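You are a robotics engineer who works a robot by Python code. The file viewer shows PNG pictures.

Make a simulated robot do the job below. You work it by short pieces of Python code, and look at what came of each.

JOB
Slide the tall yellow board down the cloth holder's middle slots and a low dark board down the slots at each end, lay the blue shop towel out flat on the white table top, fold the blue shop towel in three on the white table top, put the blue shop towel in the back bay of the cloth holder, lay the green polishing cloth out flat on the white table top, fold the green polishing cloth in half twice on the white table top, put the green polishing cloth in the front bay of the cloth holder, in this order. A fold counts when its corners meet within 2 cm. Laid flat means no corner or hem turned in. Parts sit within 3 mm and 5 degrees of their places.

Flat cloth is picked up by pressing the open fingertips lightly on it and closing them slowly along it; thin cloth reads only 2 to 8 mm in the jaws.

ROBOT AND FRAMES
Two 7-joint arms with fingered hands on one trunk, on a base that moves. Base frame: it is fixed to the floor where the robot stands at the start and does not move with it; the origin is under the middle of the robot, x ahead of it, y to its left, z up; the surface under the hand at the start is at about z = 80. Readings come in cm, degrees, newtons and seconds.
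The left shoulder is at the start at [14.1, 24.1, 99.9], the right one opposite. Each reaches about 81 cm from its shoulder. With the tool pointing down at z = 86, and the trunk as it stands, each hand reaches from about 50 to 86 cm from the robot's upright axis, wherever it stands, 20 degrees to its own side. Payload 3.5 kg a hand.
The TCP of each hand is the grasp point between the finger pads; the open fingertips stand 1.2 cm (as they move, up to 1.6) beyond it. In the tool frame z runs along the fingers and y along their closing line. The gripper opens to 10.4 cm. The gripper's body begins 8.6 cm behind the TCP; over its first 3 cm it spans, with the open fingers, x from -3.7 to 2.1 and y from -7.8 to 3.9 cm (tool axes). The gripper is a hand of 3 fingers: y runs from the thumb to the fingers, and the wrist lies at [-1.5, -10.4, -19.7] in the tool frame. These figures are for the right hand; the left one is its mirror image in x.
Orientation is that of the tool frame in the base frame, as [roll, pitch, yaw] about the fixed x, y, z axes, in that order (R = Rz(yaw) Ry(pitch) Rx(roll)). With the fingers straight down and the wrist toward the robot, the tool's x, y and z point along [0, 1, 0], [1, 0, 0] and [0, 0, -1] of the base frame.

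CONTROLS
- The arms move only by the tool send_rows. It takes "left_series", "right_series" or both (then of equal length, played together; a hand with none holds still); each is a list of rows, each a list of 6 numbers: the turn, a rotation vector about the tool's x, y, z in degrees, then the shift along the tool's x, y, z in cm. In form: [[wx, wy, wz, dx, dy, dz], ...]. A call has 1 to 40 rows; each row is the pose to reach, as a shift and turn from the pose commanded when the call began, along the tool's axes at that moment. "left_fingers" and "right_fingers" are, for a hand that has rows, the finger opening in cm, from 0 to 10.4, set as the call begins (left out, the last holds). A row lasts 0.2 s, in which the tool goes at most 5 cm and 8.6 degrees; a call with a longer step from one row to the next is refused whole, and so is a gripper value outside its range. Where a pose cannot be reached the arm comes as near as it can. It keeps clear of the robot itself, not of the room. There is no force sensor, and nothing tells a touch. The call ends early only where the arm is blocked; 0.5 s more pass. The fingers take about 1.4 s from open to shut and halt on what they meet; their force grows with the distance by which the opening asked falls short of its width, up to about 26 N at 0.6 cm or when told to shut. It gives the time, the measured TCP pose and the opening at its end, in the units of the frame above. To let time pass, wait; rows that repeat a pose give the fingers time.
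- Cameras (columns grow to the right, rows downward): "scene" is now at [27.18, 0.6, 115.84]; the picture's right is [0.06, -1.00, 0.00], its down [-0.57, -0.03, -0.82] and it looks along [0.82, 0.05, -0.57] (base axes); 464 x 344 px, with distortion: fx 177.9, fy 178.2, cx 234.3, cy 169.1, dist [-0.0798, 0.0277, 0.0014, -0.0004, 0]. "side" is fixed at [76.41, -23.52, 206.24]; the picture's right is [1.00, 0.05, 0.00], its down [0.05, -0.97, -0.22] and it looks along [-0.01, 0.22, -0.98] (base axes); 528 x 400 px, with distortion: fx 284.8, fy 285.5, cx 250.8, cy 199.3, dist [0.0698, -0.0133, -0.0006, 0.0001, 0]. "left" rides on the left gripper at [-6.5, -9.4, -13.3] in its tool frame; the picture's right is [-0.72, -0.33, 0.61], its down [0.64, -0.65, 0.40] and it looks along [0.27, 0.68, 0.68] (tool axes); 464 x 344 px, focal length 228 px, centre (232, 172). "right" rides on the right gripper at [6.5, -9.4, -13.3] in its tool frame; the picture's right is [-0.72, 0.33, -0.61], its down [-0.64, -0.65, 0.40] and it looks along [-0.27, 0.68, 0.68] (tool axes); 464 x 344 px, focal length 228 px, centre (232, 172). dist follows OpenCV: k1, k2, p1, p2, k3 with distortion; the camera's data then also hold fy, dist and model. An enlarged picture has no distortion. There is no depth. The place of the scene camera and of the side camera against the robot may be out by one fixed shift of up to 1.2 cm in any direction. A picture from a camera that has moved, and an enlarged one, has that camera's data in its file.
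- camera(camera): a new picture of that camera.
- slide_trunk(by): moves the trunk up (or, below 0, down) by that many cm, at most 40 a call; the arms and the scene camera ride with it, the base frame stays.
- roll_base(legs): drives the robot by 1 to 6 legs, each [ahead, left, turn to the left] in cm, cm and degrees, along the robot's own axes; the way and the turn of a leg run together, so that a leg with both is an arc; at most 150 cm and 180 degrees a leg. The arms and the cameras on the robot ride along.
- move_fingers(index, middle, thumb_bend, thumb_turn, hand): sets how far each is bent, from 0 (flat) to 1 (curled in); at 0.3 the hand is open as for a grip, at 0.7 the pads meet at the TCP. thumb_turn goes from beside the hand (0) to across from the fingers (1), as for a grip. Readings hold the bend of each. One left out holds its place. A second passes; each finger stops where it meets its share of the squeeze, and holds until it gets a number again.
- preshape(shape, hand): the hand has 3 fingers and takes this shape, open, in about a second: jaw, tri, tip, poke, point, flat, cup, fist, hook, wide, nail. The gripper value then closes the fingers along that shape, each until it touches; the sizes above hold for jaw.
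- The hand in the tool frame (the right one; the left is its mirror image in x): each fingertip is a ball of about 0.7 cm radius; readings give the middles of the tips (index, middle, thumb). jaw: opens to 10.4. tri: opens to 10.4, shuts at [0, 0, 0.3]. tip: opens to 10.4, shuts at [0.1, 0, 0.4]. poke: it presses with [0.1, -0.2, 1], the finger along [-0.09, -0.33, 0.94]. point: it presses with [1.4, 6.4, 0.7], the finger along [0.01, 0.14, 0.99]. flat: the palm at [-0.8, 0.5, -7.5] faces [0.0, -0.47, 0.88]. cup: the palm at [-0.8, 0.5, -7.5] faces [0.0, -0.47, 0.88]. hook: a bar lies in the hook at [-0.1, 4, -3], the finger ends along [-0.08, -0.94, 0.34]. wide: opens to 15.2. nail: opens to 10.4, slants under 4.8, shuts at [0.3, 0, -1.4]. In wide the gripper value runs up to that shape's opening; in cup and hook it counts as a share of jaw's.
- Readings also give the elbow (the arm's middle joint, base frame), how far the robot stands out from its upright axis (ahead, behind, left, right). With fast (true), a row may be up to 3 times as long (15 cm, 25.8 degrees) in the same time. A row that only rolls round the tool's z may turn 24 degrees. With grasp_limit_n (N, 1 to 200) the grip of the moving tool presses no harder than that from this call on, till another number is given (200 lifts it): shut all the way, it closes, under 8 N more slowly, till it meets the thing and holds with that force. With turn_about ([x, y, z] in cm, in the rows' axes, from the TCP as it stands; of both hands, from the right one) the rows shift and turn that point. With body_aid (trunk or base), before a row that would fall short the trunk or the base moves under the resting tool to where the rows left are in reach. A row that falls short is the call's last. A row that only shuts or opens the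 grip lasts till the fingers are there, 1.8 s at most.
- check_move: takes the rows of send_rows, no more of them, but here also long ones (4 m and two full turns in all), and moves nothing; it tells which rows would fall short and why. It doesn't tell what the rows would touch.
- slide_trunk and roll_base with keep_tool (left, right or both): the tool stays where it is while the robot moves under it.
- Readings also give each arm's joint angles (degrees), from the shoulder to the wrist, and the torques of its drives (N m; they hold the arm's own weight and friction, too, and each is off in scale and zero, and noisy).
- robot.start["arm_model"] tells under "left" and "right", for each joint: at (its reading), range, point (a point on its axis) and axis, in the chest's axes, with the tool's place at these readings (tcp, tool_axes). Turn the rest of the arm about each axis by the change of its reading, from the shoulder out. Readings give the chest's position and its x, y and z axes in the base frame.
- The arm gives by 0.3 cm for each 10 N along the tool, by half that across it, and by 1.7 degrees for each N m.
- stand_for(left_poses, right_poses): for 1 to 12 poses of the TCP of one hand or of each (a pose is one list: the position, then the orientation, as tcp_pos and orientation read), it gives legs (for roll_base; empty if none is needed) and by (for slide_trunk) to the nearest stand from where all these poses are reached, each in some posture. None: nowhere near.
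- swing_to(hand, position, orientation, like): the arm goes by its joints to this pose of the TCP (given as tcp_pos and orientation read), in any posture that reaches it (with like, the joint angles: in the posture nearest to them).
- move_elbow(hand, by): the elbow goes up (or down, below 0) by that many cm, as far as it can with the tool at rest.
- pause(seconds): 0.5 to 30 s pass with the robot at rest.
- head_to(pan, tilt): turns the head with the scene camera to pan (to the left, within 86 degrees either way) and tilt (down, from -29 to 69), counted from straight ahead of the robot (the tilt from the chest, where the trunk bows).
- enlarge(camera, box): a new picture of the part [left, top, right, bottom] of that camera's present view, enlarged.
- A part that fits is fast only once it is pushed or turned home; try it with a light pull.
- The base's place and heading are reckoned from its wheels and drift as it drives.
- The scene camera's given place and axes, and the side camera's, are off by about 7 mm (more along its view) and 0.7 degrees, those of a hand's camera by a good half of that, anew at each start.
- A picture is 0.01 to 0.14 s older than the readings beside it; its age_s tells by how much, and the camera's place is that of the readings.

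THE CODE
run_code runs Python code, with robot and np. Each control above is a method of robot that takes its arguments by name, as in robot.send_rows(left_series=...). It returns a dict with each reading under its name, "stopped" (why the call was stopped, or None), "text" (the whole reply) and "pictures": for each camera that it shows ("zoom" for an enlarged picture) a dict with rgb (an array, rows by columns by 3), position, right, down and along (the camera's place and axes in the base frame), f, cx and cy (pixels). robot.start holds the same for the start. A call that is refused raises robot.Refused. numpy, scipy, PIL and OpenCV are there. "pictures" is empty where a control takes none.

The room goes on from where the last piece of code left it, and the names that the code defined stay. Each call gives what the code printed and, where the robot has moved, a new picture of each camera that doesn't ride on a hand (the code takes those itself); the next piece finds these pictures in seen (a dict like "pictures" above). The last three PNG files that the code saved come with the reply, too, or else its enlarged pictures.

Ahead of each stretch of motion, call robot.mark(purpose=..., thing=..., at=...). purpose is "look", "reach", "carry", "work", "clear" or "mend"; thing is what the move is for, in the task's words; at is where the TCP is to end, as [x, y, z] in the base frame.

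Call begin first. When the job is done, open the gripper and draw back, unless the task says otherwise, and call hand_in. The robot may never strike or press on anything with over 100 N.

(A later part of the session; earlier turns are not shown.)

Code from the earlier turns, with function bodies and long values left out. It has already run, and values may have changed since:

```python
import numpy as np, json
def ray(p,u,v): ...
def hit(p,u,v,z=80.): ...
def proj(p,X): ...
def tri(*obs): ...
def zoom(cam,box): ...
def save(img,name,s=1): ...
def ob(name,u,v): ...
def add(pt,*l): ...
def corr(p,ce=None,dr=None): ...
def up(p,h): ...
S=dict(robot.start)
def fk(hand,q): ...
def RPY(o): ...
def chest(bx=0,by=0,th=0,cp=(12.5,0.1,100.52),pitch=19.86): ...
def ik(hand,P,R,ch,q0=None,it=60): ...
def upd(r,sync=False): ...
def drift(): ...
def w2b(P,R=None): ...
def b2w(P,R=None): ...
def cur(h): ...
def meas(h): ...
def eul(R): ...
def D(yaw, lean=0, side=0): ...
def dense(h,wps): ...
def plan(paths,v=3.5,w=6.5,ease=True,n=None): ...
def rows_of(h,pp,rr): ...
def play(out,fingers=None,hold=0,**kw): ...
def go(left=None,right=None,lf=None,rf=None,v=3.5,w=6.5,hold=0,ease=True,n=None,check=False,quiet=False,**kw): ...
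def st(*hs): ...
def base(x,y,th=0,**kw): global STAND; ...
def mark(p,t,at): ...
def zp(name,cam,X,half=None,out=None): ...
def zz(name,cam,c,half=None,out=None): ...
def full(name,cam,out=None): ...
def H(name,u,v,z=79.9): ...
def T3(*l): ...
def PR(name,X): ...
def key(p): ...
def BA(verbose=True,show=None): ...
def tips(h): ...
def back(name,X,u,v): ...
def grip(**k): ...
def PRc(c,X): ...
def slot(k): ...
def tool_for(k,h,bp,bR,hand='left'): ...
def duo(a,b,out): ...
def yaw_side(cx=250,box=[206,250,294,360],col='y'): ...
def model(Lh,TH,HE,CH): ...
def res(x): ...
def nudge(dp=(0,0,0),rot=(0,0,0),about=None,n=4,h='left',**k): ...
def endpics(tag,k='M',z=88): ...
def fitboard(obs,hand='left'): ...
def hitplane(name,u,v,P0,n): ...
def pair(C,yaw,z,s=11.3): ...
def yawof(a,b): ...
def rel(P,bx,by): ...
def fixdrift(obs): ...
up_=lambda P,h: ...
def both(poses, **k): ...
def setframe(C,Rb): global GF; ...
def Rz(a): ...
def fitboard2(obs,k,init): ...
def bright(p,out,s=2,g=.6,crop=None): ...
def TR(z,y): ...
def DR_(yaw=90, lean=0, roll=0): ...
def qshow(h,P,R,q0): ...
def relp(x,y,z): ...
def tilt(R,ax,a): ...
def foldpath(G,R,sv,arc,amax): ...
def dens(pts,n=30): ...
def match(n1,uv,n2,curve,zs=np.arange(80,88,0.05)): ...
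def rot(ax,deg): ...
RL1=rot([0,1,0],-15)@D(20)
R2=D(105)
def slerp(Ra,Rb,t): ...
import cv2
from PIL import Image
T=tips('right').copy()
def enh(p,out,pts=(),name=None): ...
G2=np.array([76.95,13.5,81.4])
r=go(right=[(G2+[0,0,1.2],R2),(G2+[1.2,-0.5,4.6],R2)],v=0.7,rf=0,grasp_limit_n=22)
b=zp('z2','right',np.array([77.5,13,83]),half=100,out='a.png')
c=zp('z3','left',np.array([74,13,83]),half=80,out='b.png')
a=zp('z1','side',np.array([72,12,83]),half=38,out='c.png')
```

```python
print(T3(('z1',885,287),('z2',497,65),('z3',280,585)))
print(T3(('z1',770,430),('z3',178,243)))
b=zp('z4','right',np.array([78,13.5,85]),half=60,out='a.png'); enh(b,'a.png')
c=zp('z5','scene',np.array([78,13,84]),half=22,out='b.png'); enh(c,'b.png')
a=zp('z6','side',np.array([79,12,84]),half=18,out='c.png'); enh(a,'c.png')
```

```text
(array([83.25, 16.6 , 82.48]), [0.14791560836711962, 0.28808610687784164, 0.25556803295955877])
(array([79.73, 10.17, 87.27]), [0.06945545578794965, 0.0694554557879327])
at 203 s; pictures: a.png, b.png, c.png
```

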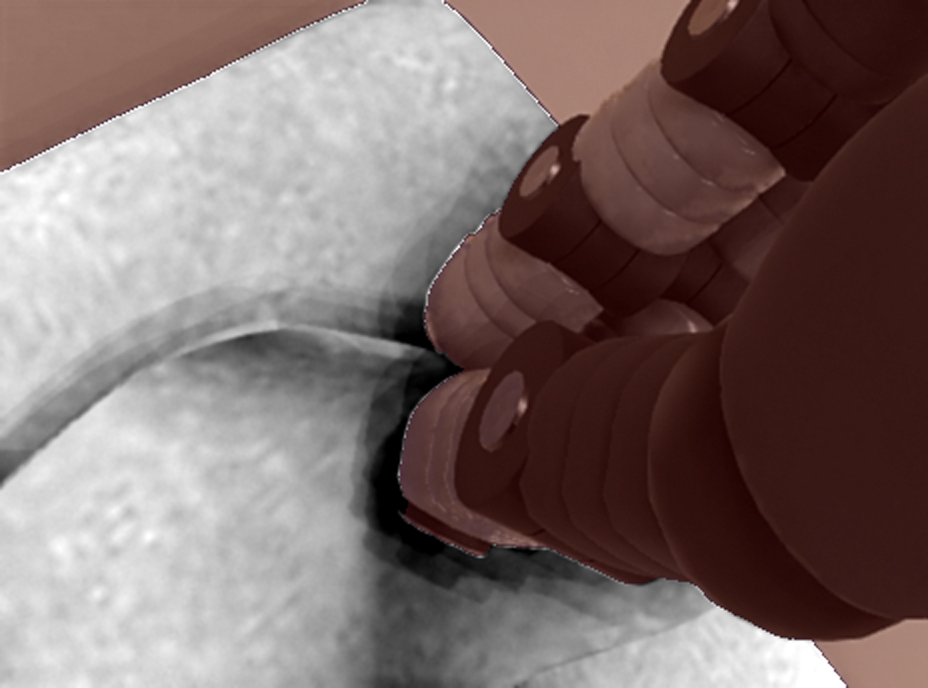

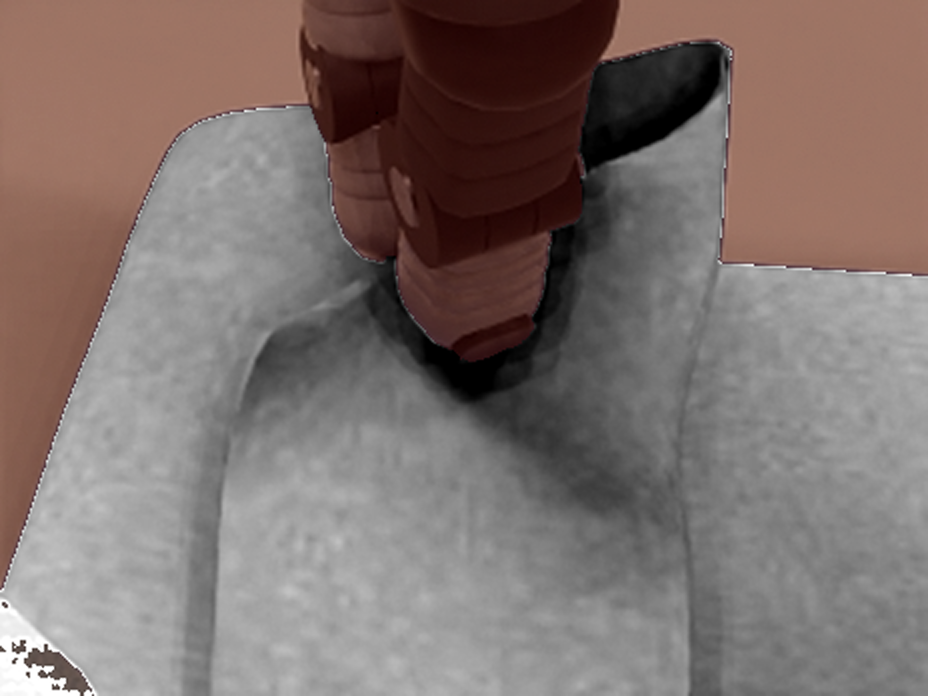

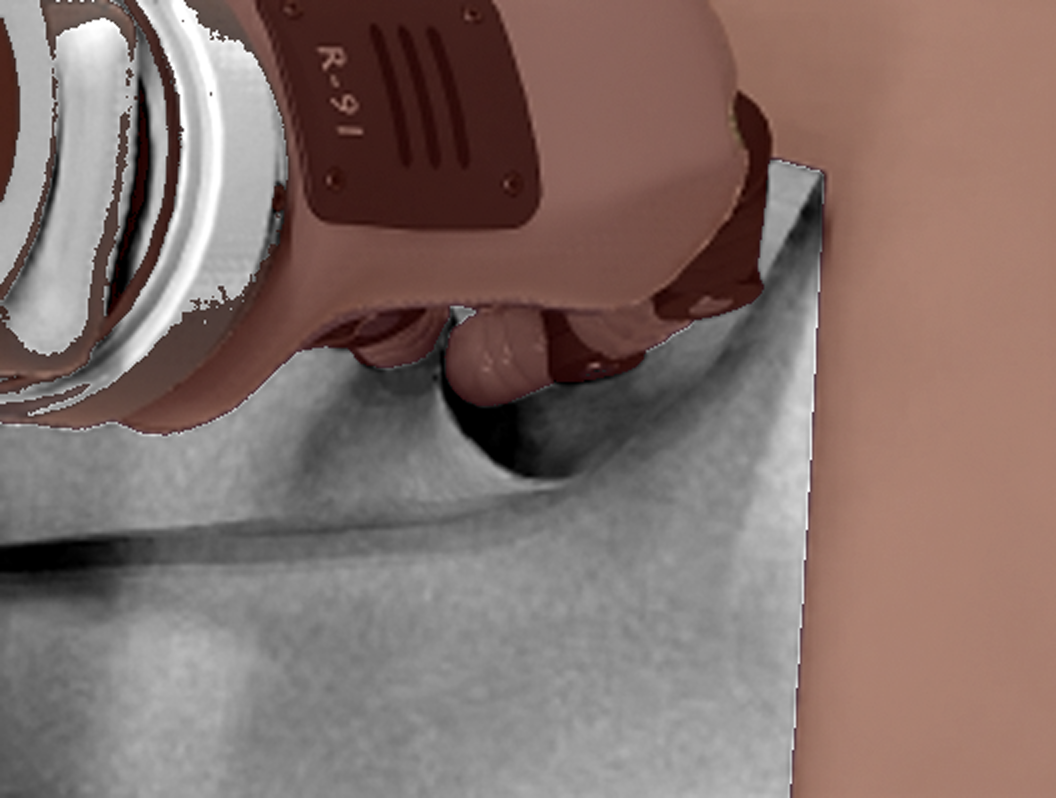

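```python
L=[(np.array([60.4,13.5,88.6]),RL1),(np.array([60.4,16.5,90.3]),RL1)]
Rp=[(np.array([78.6,14.6,88.5]),R2),(np.array([79.2,16.2,90.2]),R2)]
r=go(left=L,right=Rp,v=0.9,check=True)
if 'every row' in r['text']:
    mark('mend','blue shop towel',Rp[-1][0])
    r=go(left=L,right=Rp,v=0.9)
    print(r['stopped'],S['right_fingertips'])
    b=zp('z2','scene',np.array([72,15,85]),half=60,out='a.png'); bright(b,'a.png')
    c=zp('z3','left',np.array([72,16,86]),half=110,out='b.png'); bright(c,'b.png')
    a=zp('z1','side',np.array([72,12,83]),half=38,out='c.png'); bright(a,'c.png')
```

```text
check 10 every row is in reach
left fingertips at the last pose, as now bent (base frame): [[59.2, 17.3, 89.6], [60.5, 18.4, 90.2], [59.5, 18.3, 89.9]]
right fingertips at the last pose, as now bent (base frame): [[78.7, 18.8, 89.8], [78.9, 17.2, 89.9], [77.4, 17.9, 89.9]]
left t 205.1 [60.53 16.38 90.26] [174.8 -14.   20.9] err [ 0.13 -0.12 -0.04] [0.01 0.08 0.27] w 0.0 q [103  35 -62 139  72 -81  28] elb [56. 54. 99.]
right t 205.1 [79.17 16.17 90.22] [-179.7    0.1  104.8] err [-0.03 -0.03  0.02] [-0.17  0.26 -0.2 ] w 0.0 q [118  12 -82  89  66 -82  63] elb [ 61. -13. 105.]
None [[0.48, 0.64, 0.47], [-1.06, 0.3, 0.45], [0.03, -0.83, 0.41]]
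at 205 s; pictures: scene, side, a.png, b.png, c.png
```

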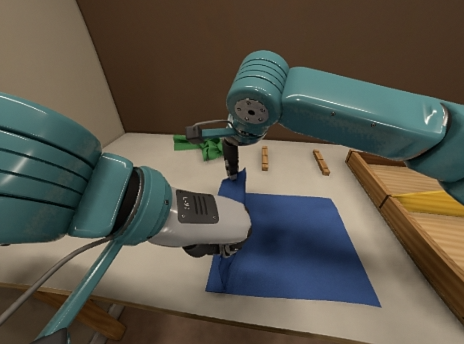

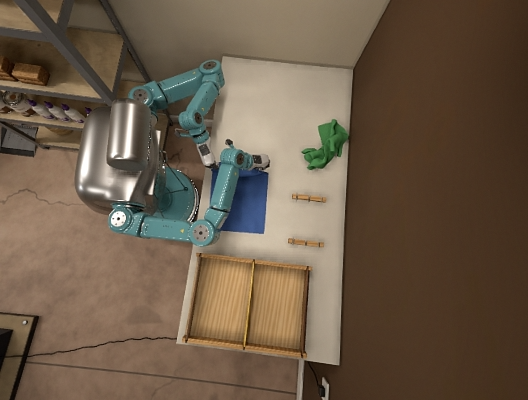

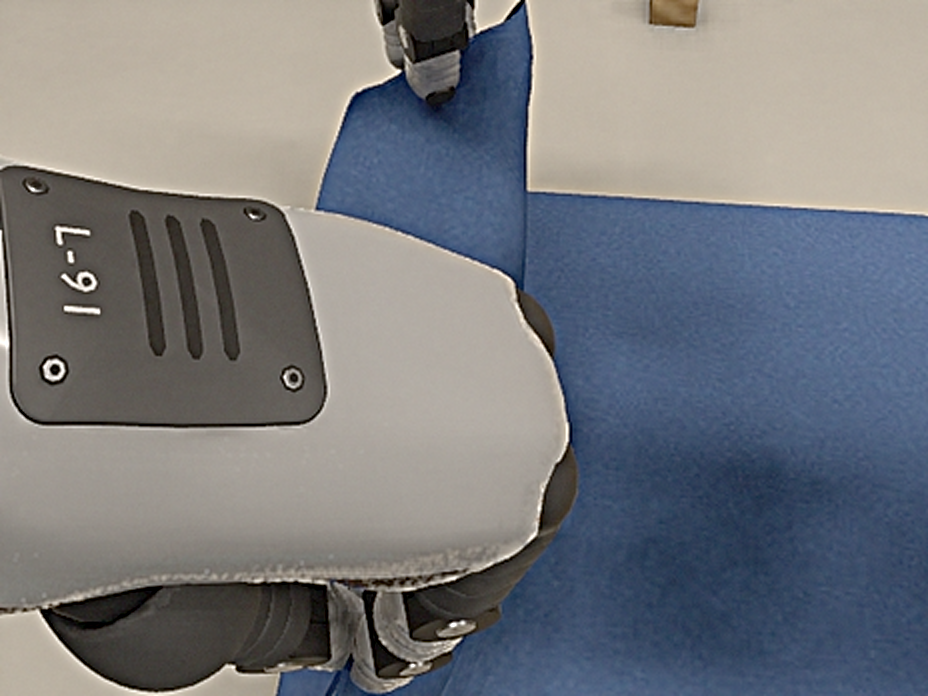

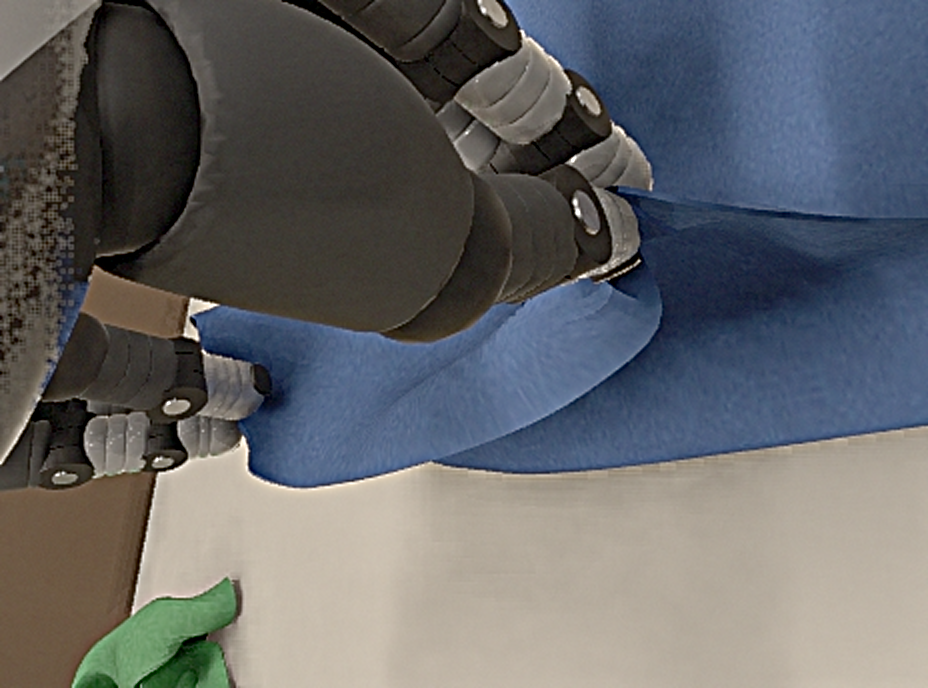

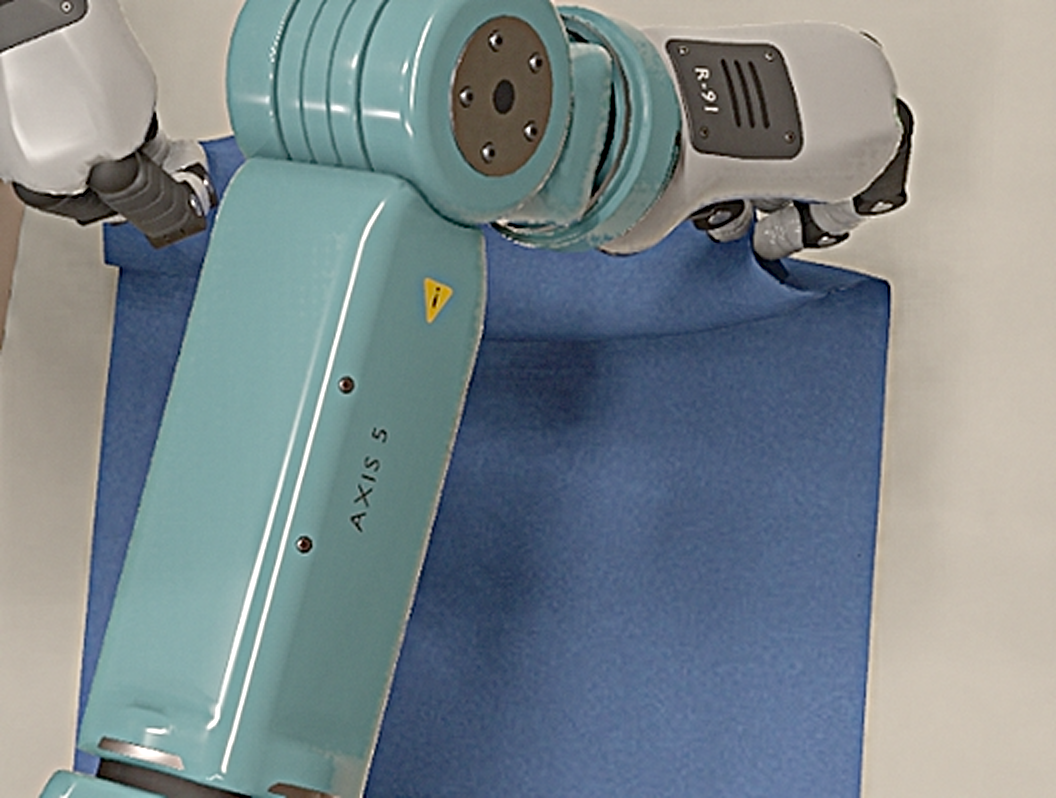

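```python
def Rrt(a,yaw=102): return rot([1,0,0],a)@D(yaw)
def Rlt(a,lean=-8): return rot([1,0,0],a)@rot([0,1,0],lean)@D(20)
for aR,aL in ((70,30),(60,25)):
    L=[(np.array([60.3,14.5,89.4]),Rlt(aL*0.3,-13)),(np.array([60.2,11.8,87.2]),Rlt(aL*0.65,-10)),(np.array([60.1,9.6,84.8]),Rlt(aL))]
    Rp=[(np.array([79.3,15.0,89.6]),Rrt(aR*0.35,104)),(np.array([79.4,13.0,87.8]),Rrt(aR*0.7)),(np.array([79.5,11.0,85.5]),Rrt(aR,100))]
    r=go(left=L,right=Rp,v=0.9,w=5,check=True)
    P,R=Rp[-1]; print('wrist R',(P+R@[-1.5,-10.4,-19.7]).round(1),'cam',(P+R@[6.5,-9.4,-13.3]).round(1))
    P,R=L[-1]; print('wrist L',(P+R@[1.5,-10.4,-19.7]).round(1),'knuckle',(P+R@[0,4,-10]).round(1))
b=zp('z4','right',np.array([78,16,88]),half=110,out='a.png'); bright(b,'a.png')
```

```text
check 17 every row is in reach
left fingertips at the last pose, as now bent (base frame): [[59.0, 10.8, 83.9], [60.2, 11.5, 84.7], [59.3, 11.5, 84.6]]
right fingertips at the last pose, as now bent (base frame): [[79.2, 13.6, 86.0], [79.1, 13.0, 84.6], [77.8, 13.2, 85.3]]
wrist R [69.5 -8.6 89.2] cam [69.1  0.1 94.5]
wrist L [ 55.2   8.9 106.6] knuckle [60.1  1.3 91.7]
check 15 every row is in reach
left fingertips at the last pose, as now bent (base frame): [[59.0, 10.7, 83.9], [60.2, 11.5, 84.7], [59.3, 11.5, 84.6]]
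right fingertips at the last pose, as now bent (base frame): [[79.2, 13.7, 85.9], [79.1, 12.8, 84.6], [77.8, 13.2, 85.3]]
wrist R [69.5 -7.7 92.5] cam [69.1  1.9 96.3]
wrist L [ 55.2  10.8 106.6] knuckle [60.1  1.9 92.4]
at 205 s; pictures: scene, side, a.png
```

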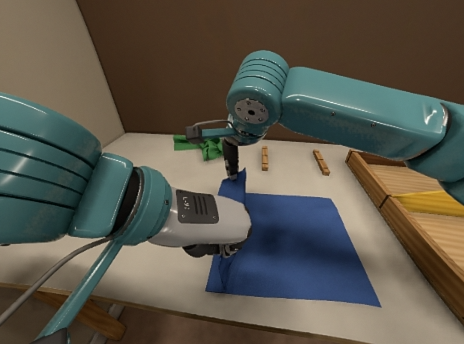

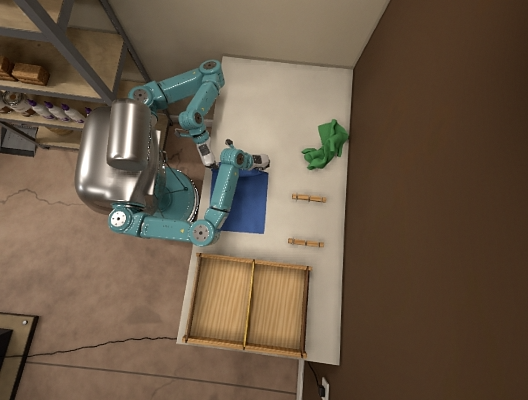

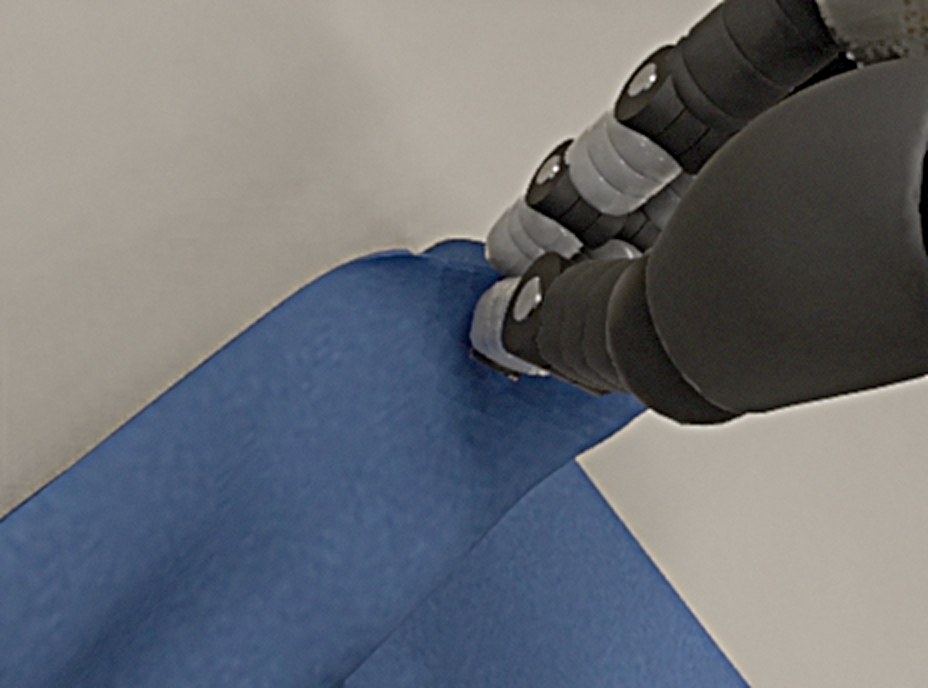

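```python
print(PR('z4',np.array([83,16.3,82.5])))
aR,aL=66,28
L=[(np.array([60.3,14.5,89.4]),Rlt(aL*0.3,-13)),(np.array([60.2,11.8,87.2]),Rlt(aL*0.65,-10)),(np.array([60.1,9.8,85.0]),Rlt(aL))]
Rp=[(np.array([79.3,15.4,89.6]),Rrt(aR*0.35,104)),(np.array([79.4,14.0,88.0]),Rrt(aR*0.7)),(np.array([79.5,11.6,85.8]),Rrt(aR,100))]
mark('work','blue shop towel',Rp[-1][0])
r=go(left=L[:2],right=Rp[:2],v=0.9,w=5)
print(r['stopped'],S['right_fingertips'])
b=zp('z2','right',np.array([76,14,85]),half=110,out='a.png'); bright(b,'a.png')
c=zp('z3','left',np.array([72,14,85]),half=110,out='b.png'); bright(c,'b.png')
a=zp('z1','side',np.array([72,12,83]),half=38,out='c.png'); bright(a,'c.png')
```

```text
[[458.51 249.82]]
left t 208.0 [60.3  11.75 87.07] [-165.7  -15.2   16.6] err [ 0.1  -0.05 -0.13] [0.08 0.   0.13] w 0.0 q [110  14 -73 123  75 -93  30] elb [ 60.  43. 101.]
right t 208.0 [79.27 14.   88.07] [168.3 -44.8 106.8] err [-0.13 -0.    0.07] [-0.21  0.33  0.11] w 0.0 q [ 94  37 -71 108  56 -44  80] elb [ 56. -25.  94.]
None [[0.48, 0.64, 0.47], [-1.06, 0.3, 0.45], [0.03, -0.83, 0.41]]
at 208 s; pictures: scene, side, a.png, b.png, c.png
```

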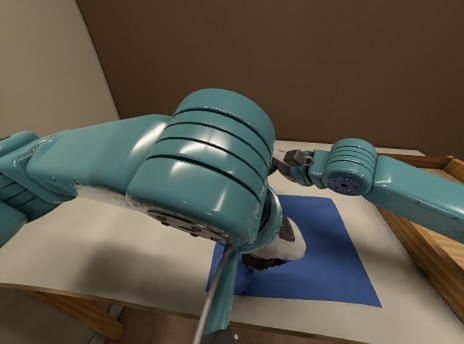

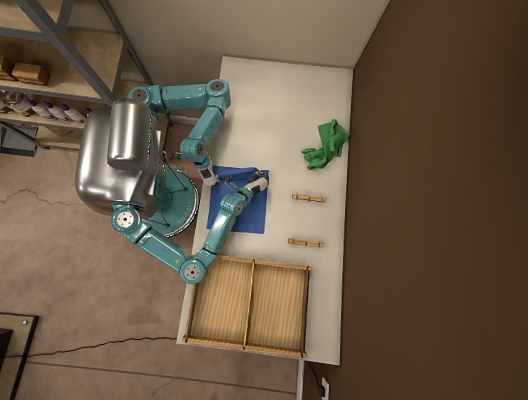

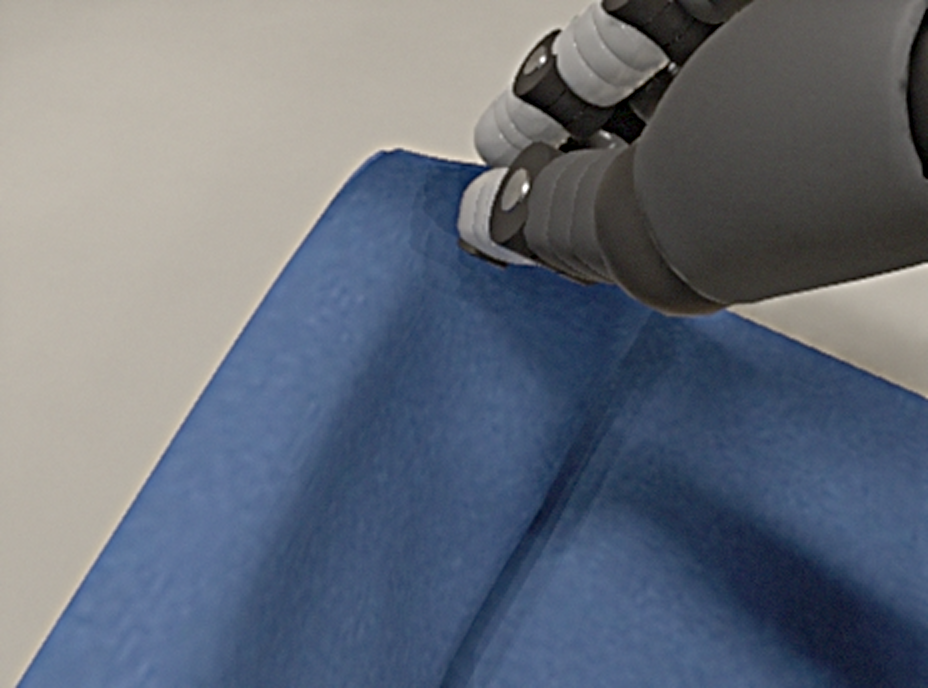

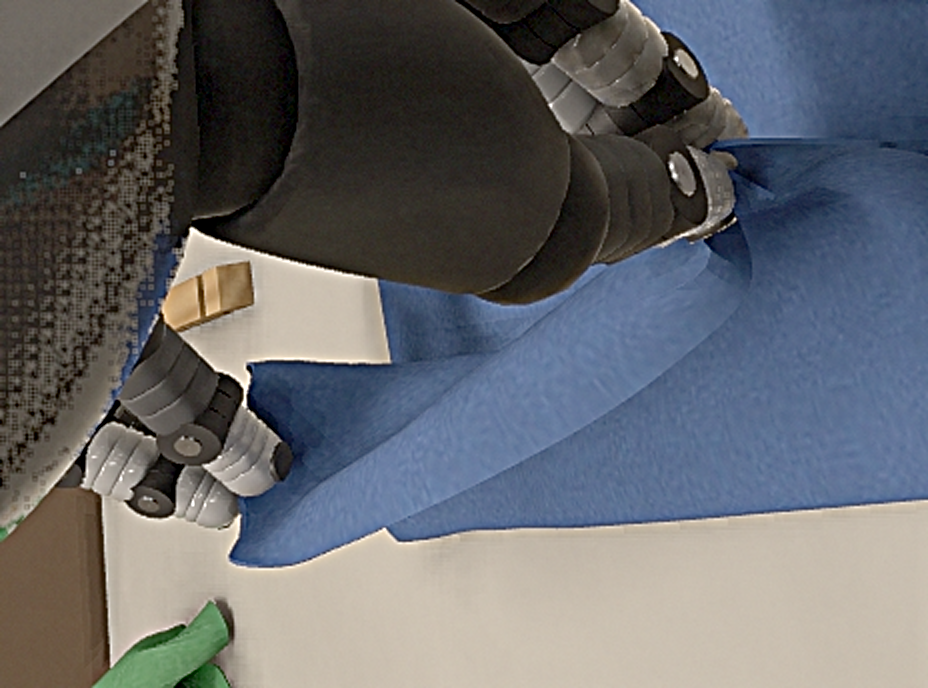

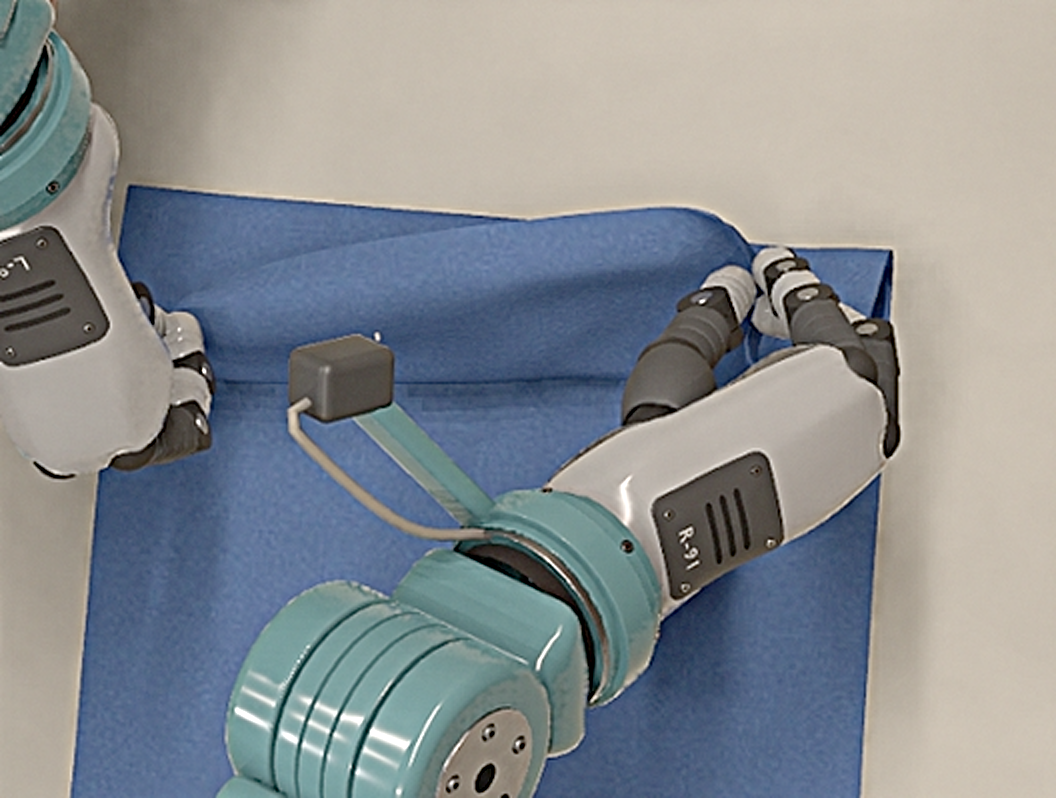

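```python
mark('work','blue shop towel',Rp[-1][0])
r=robot.move_elbow(hand='right',by=9)
S.update({k:v for k,v in r.items() if k!='pictures'})
print(r['stopped'],r['right_elbow'],r['right_joint angles'])
st()
aR=70
Rp[-1]=(np.array([79.5,11.8,86.0]),Rrt(aR,100))
r=go(left=L[2:],right=Rp[2:],v=0.9,w=5,check=True)
```

```text
None [56.27, -25.61, 102.71] [116.9, 38.3, -101.0, 107.7, 53.1, -27.7, 99.6]
left t 209.4 [60.25 11.75 87.06] [-165.9  -15.2   16.5] err [ 0.05 -0.05 -0.14] [-0.11 -0.05 -0.02] w 0.0 q [110  14 -73 123  74 -93  30] elb [ 60.  43. 101.]
right t 209.4 [79.27 13.99 88.06] [168.5 -44.8 106.7] err [-0.13 -0.01  0.06] [-0.26  0.47  0.15] w 0.0 q [ 117   38 -101  108   53  -28  100] elb [ 56. -26. 103.]
check 6 every row is in reach
left fingertips at the last pose, as now bent (base frame): [[59.0, 11.0, 84.1], [60.2, 11.7, 84.9], [59.3, 11.6, 84.8]]
right fingertips at the last pose, as now bent (base frame): [[79.1, 14.4, 86.5], [79.1, 13.8, 85.1], [77.8, 14.0, 85.8]]
at 210 s; pictures: scene, side
```

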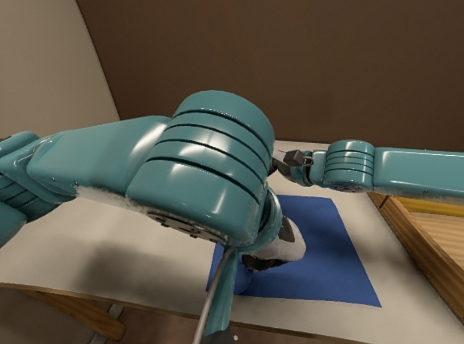

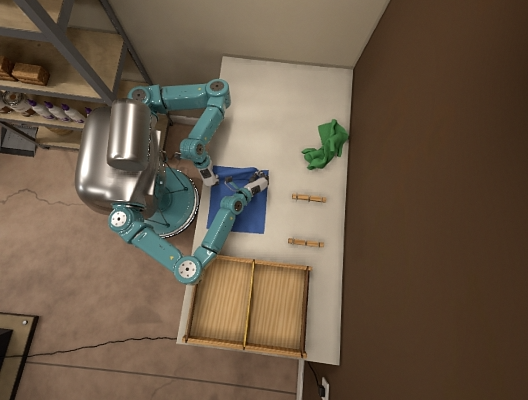

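```python
r=go(left=L[2:],right=Rp[2:],v=0.9,w=5)
print(r['stopped'],S['right_fingertips'])
b=zp('z2','right',np.array([76,12,84]),half=110,out='a.png'); bright(b,'a.png')
c=zp('z3','left',np.array([70,12,84]),half=110,out='b.png'); bright(c,'b.png')
a=zp('z1','side',np.array([72,10,83]),half=38,out='c.png'); bright(a,'c.png')
```

```text
left t 211.4 [60.25  9.76 84.98] [-155.5  -16.    14.6] err [ 0.15 -0.04 -0.02] [-0.04  0.01  0.1 ] w 0.0 q [111   4 -79 113  76 -97  30] elb [ 61.  38. 102.]
right t 211.4 [79.53 11.95 86.  ] [155.7 -67.8 116.5] err [0.03 0.15 0.  ] [-0.14  0.44  0.35] w 0.0 q [ 88  46 -82 106  34 -10 111] elb [ 53. -29.  92.]
None [[0.48, 0.64, 0.47], [-1.06, 0.3, 0.45], [0.03, -0.83, 0.41]]
at 217 s; pictures: scene, side, a.png, b.png, c.png
```

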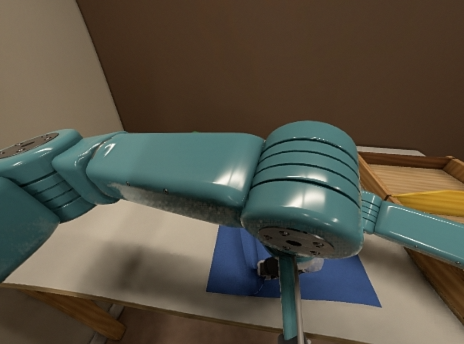

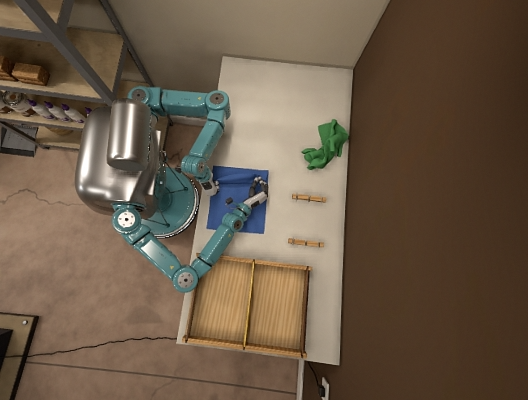

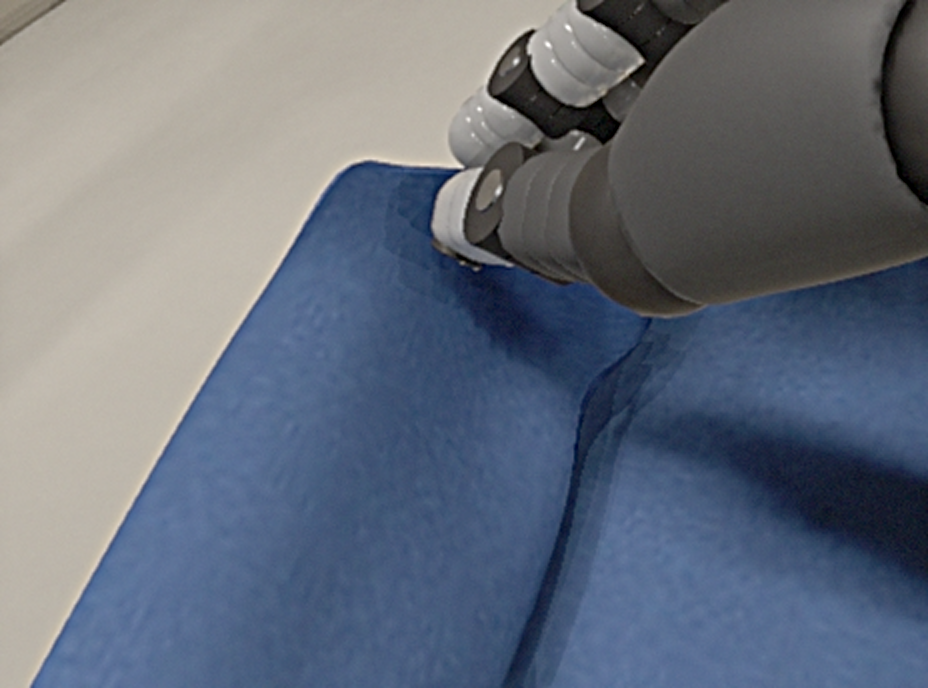

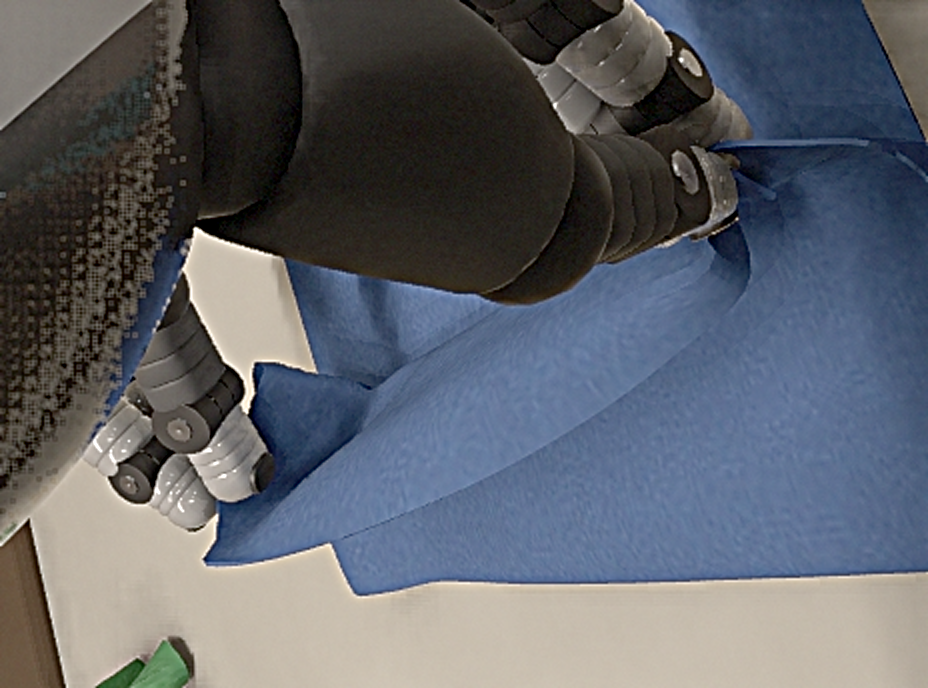

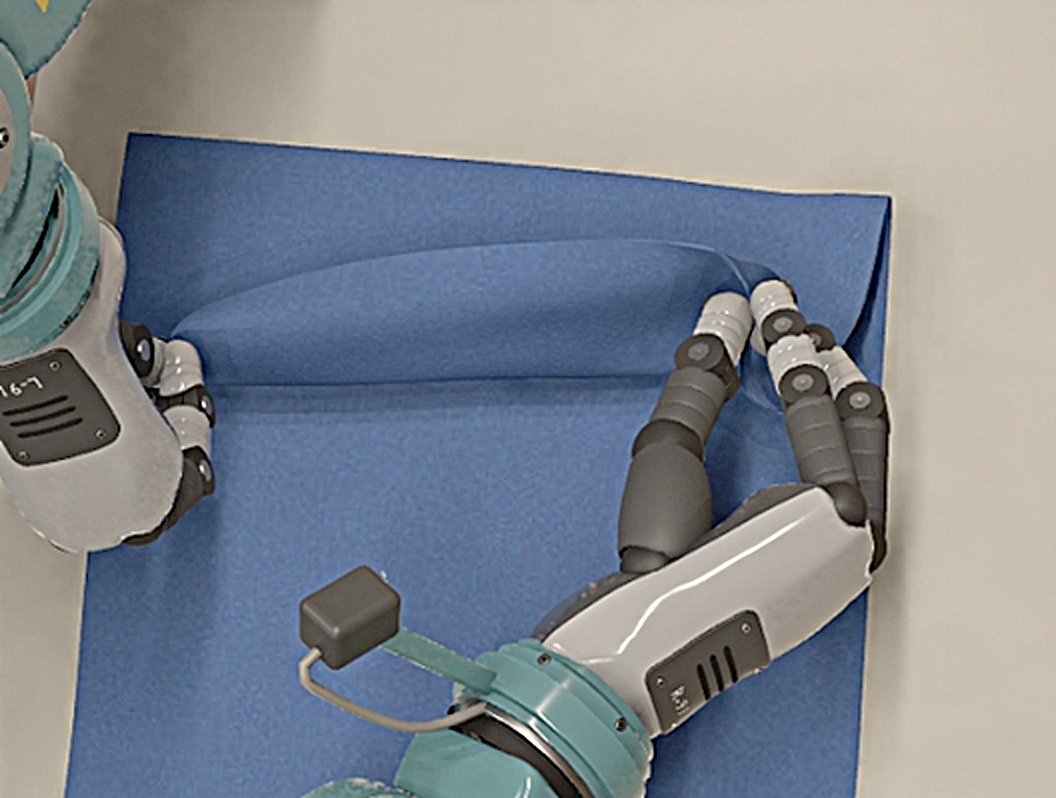

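```python
mark('work','blue shop towel',[60.1,8.3,83.2])
r=go(left=[(np.array([60.1,8.3,83.2]),Rlt(20,-5))],v=0.8,w=4)
c=zp('z3','left',np.array([66,10,83]),half=120,out='a.png'); bright(c,'a.png')
a=zp('z1','side',np.array([72,10,83]),half=38,out='b.png'); bright(a,'b.png')
print(H('z1',130,133,80.6), tips('left'))
```

```text
left t 219.0 [60.22  8.34 83.19] [-162.2  -11.3   17.7] err [ 0.12  0.04 -0.01] [0.41 0.01 0.38] w 0.0 q [108   7 -79 114  73 -91  32] elb [ 61.  40. 100.]
[58.15 19.34 80.6 ] [[59.82  7.88 82.5 ]
 [61.14  8.77 83.12]
 [60.23  8.64 83.05]]
at 219 s; pictures: scene, side, a.png, b.png
```

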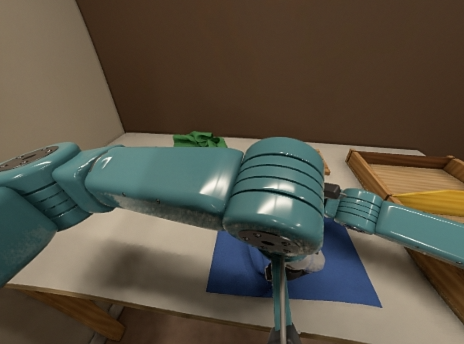

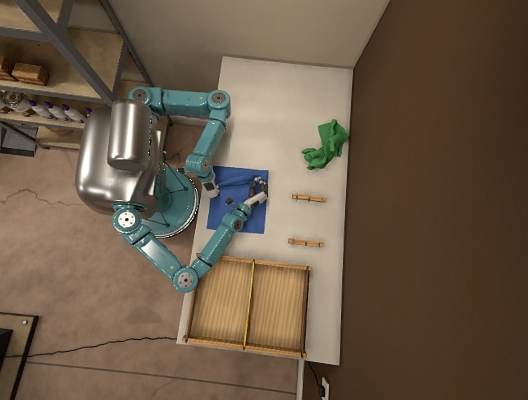

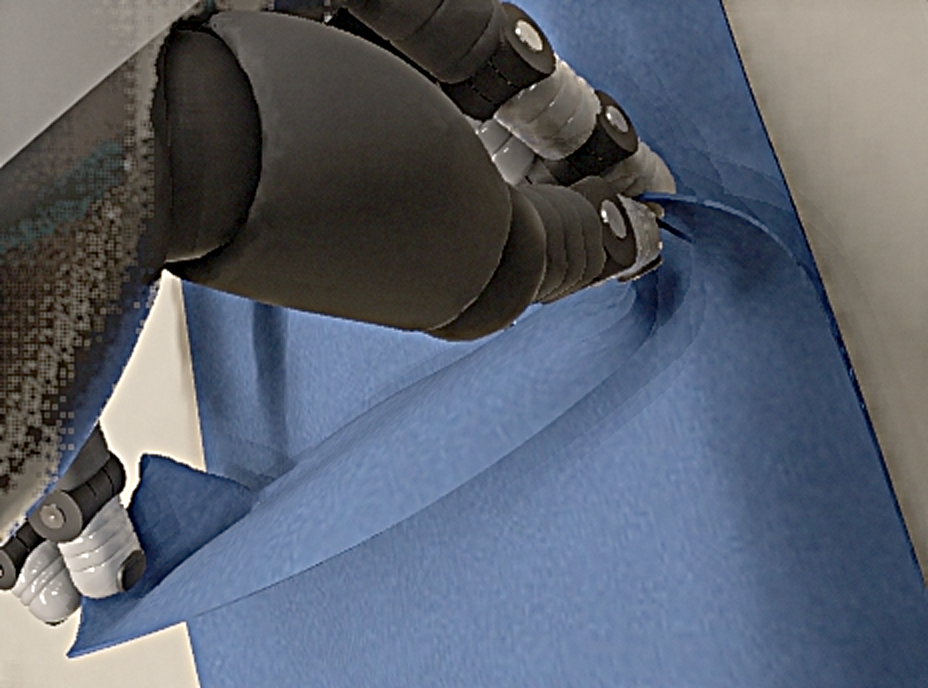

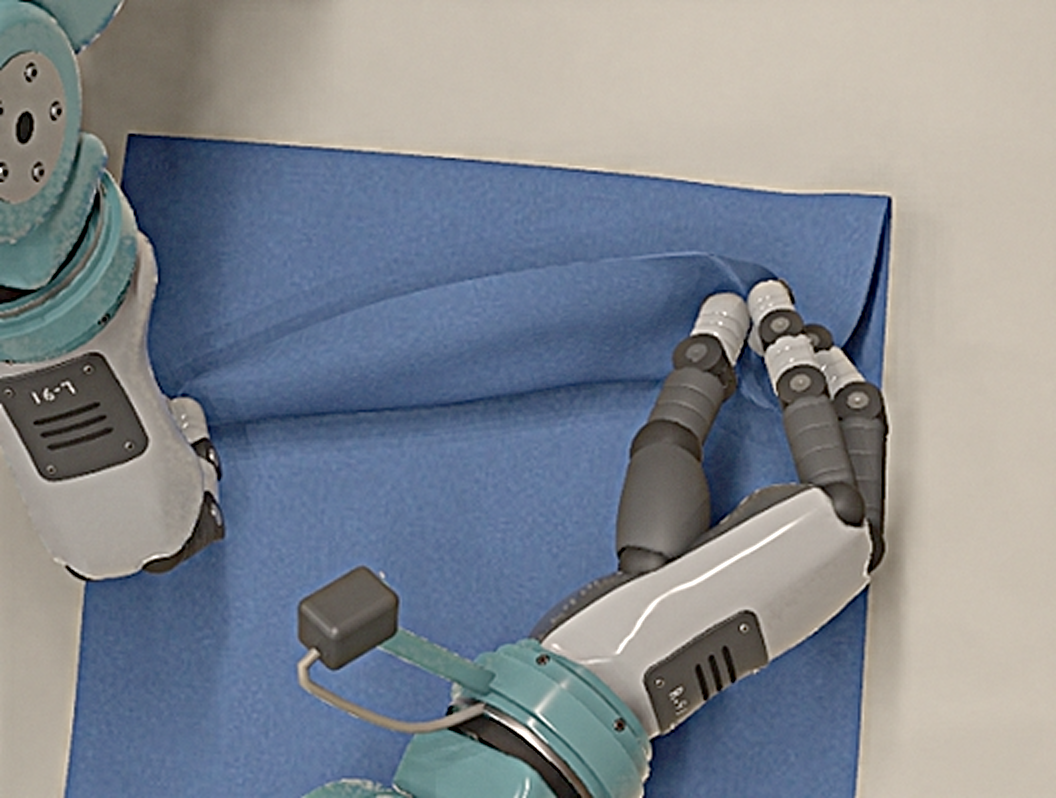

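```python
mark('clear','blue shop towel',[59.3,1.0,86])
r=go(left=[(np.array([60.0,7.3,83.1]),Rlt(15,-4)),(np.array([59.6,2.8,82.7]),Rlt(3,-3)),(np.array([59.3,1.0,86]),Rlt(0,-3))],v=1.0,w=4,lf=2.6)
c=zp('z3','left',np.array([66,9,83]),half=120,out='a.png'); bright(c,'a.png')
a=zp('z1','side',np.array([72,10,83]),half=38,out='b.png'); bright(a,'b.png')
b=zp('z2','scene',np.array([62,9,82]),half=60,out='c.png'); bright(b,'c.png')
```

```text
left t 221.8 [59.47  0.92 85.92] [179.2  -2.8  20.1] err [ 0.17 -0.08 -0.08] [0.21 0.1  0.09] w 2.66 q [102   5 -73 114  65 -79  36] elb [60. 39. 97.]
at 222 s; pictures: scene, side, a.png, b.png, c.png
```

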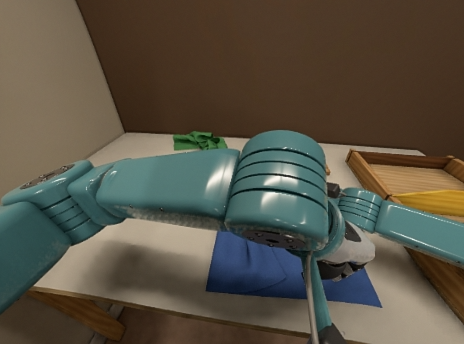

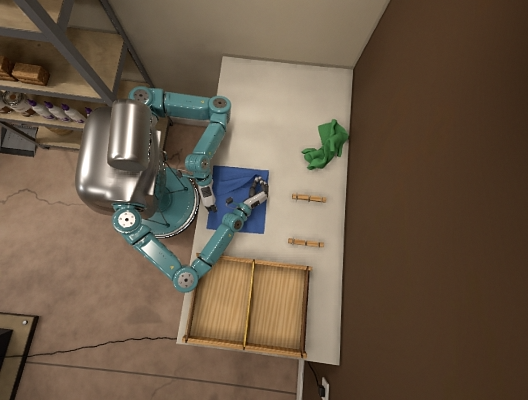

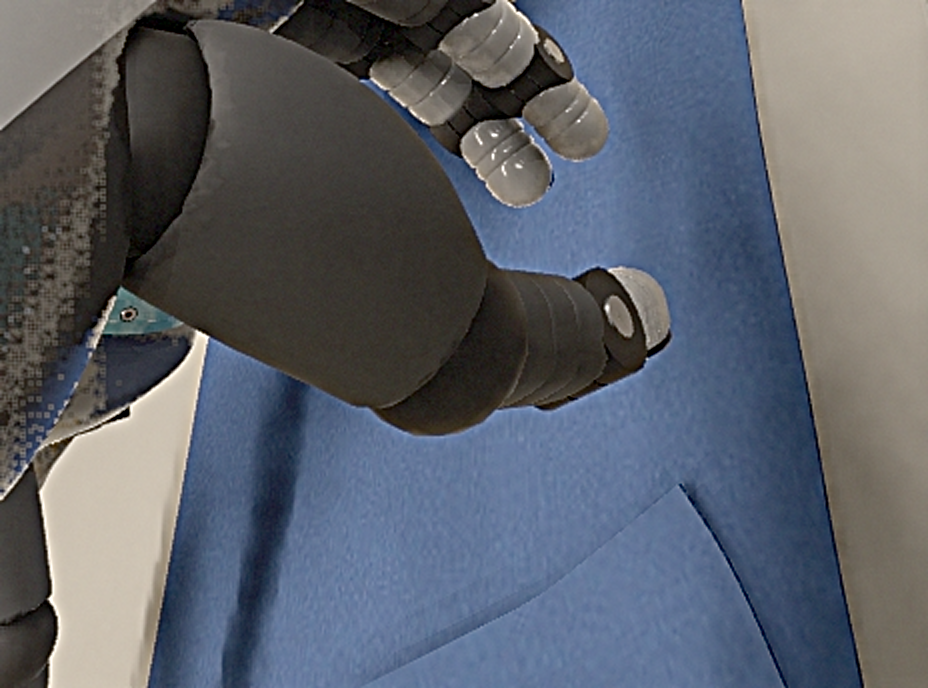

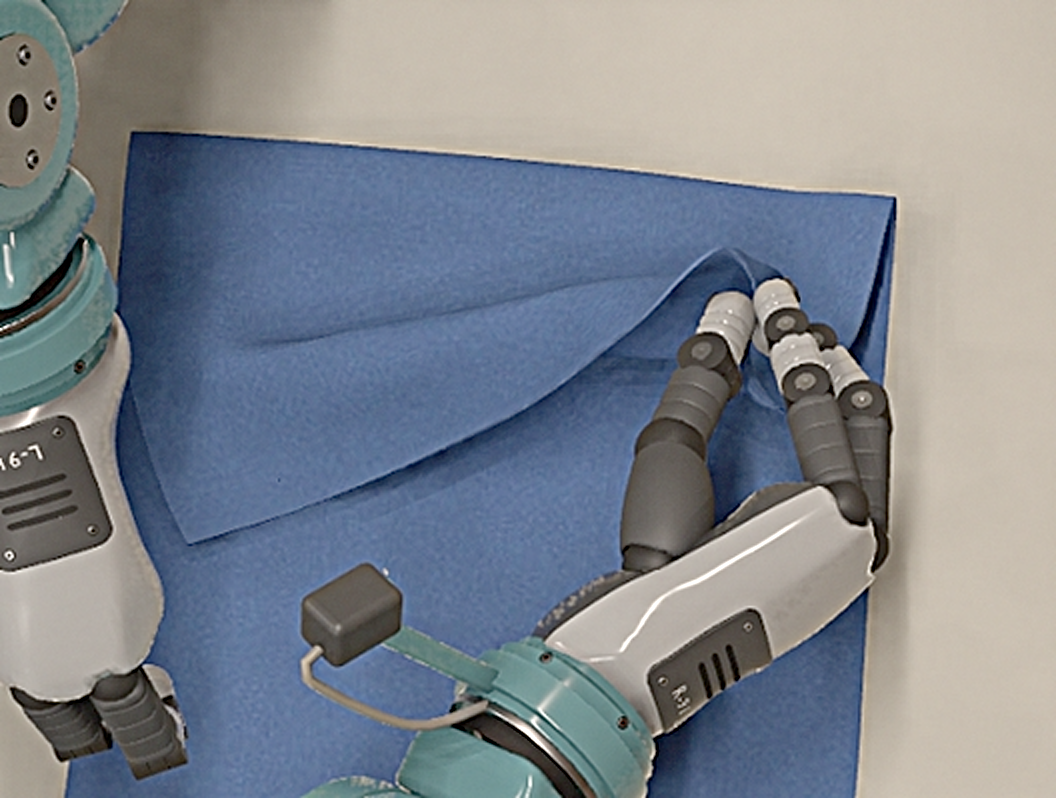

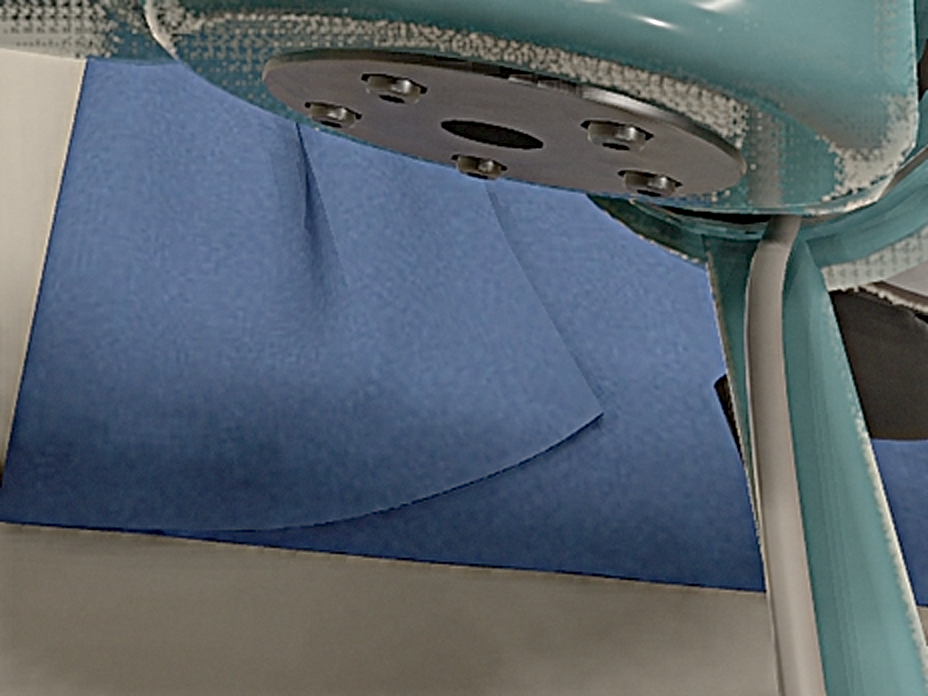

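```python
print('near corner',T3(('z1',190,545),('z3',681,484),('z2',603,413)))
mark('work','blue shop towel',[79.7,8.7,85.9])
r=go(right=[(np.array([79.6,11.0,86.2]),Rrt(60,100)),(np.array([79.7,8.7,85.9]),Rrt(52,100))],v=0.8,w=4)
print(r['stopped'])
b=zp('z2','right',np.array([77,9,84]),half=110,out='a.png'); bright(b,'a.png')
a=zp('z1','side',np.array([72,10,83]),half=38,out='b.png'); bright(a,'b.png')
c=zp('z3','left',np.array([76,9,83]),half=90,out='c.png'); bright(c,'c.png')
```

```text
near corner (array([61.25,  5.43, 80.82]), [0.17093150980870095, 0.2600377062336783, 0.18989006270335704])
right t 223.6 [79.68  8.74 85.96] [167.5 -50.7 105.8] err [-0.02  0.04  0.06] [-0.2  -0.04 -0.15] w 0.0 q [ 115   47 -106  109   48  -16  103] elb [ 54. -29. 102.]
None
at 224 s; pictures: scene, side, a.png, b.png, c.png
```

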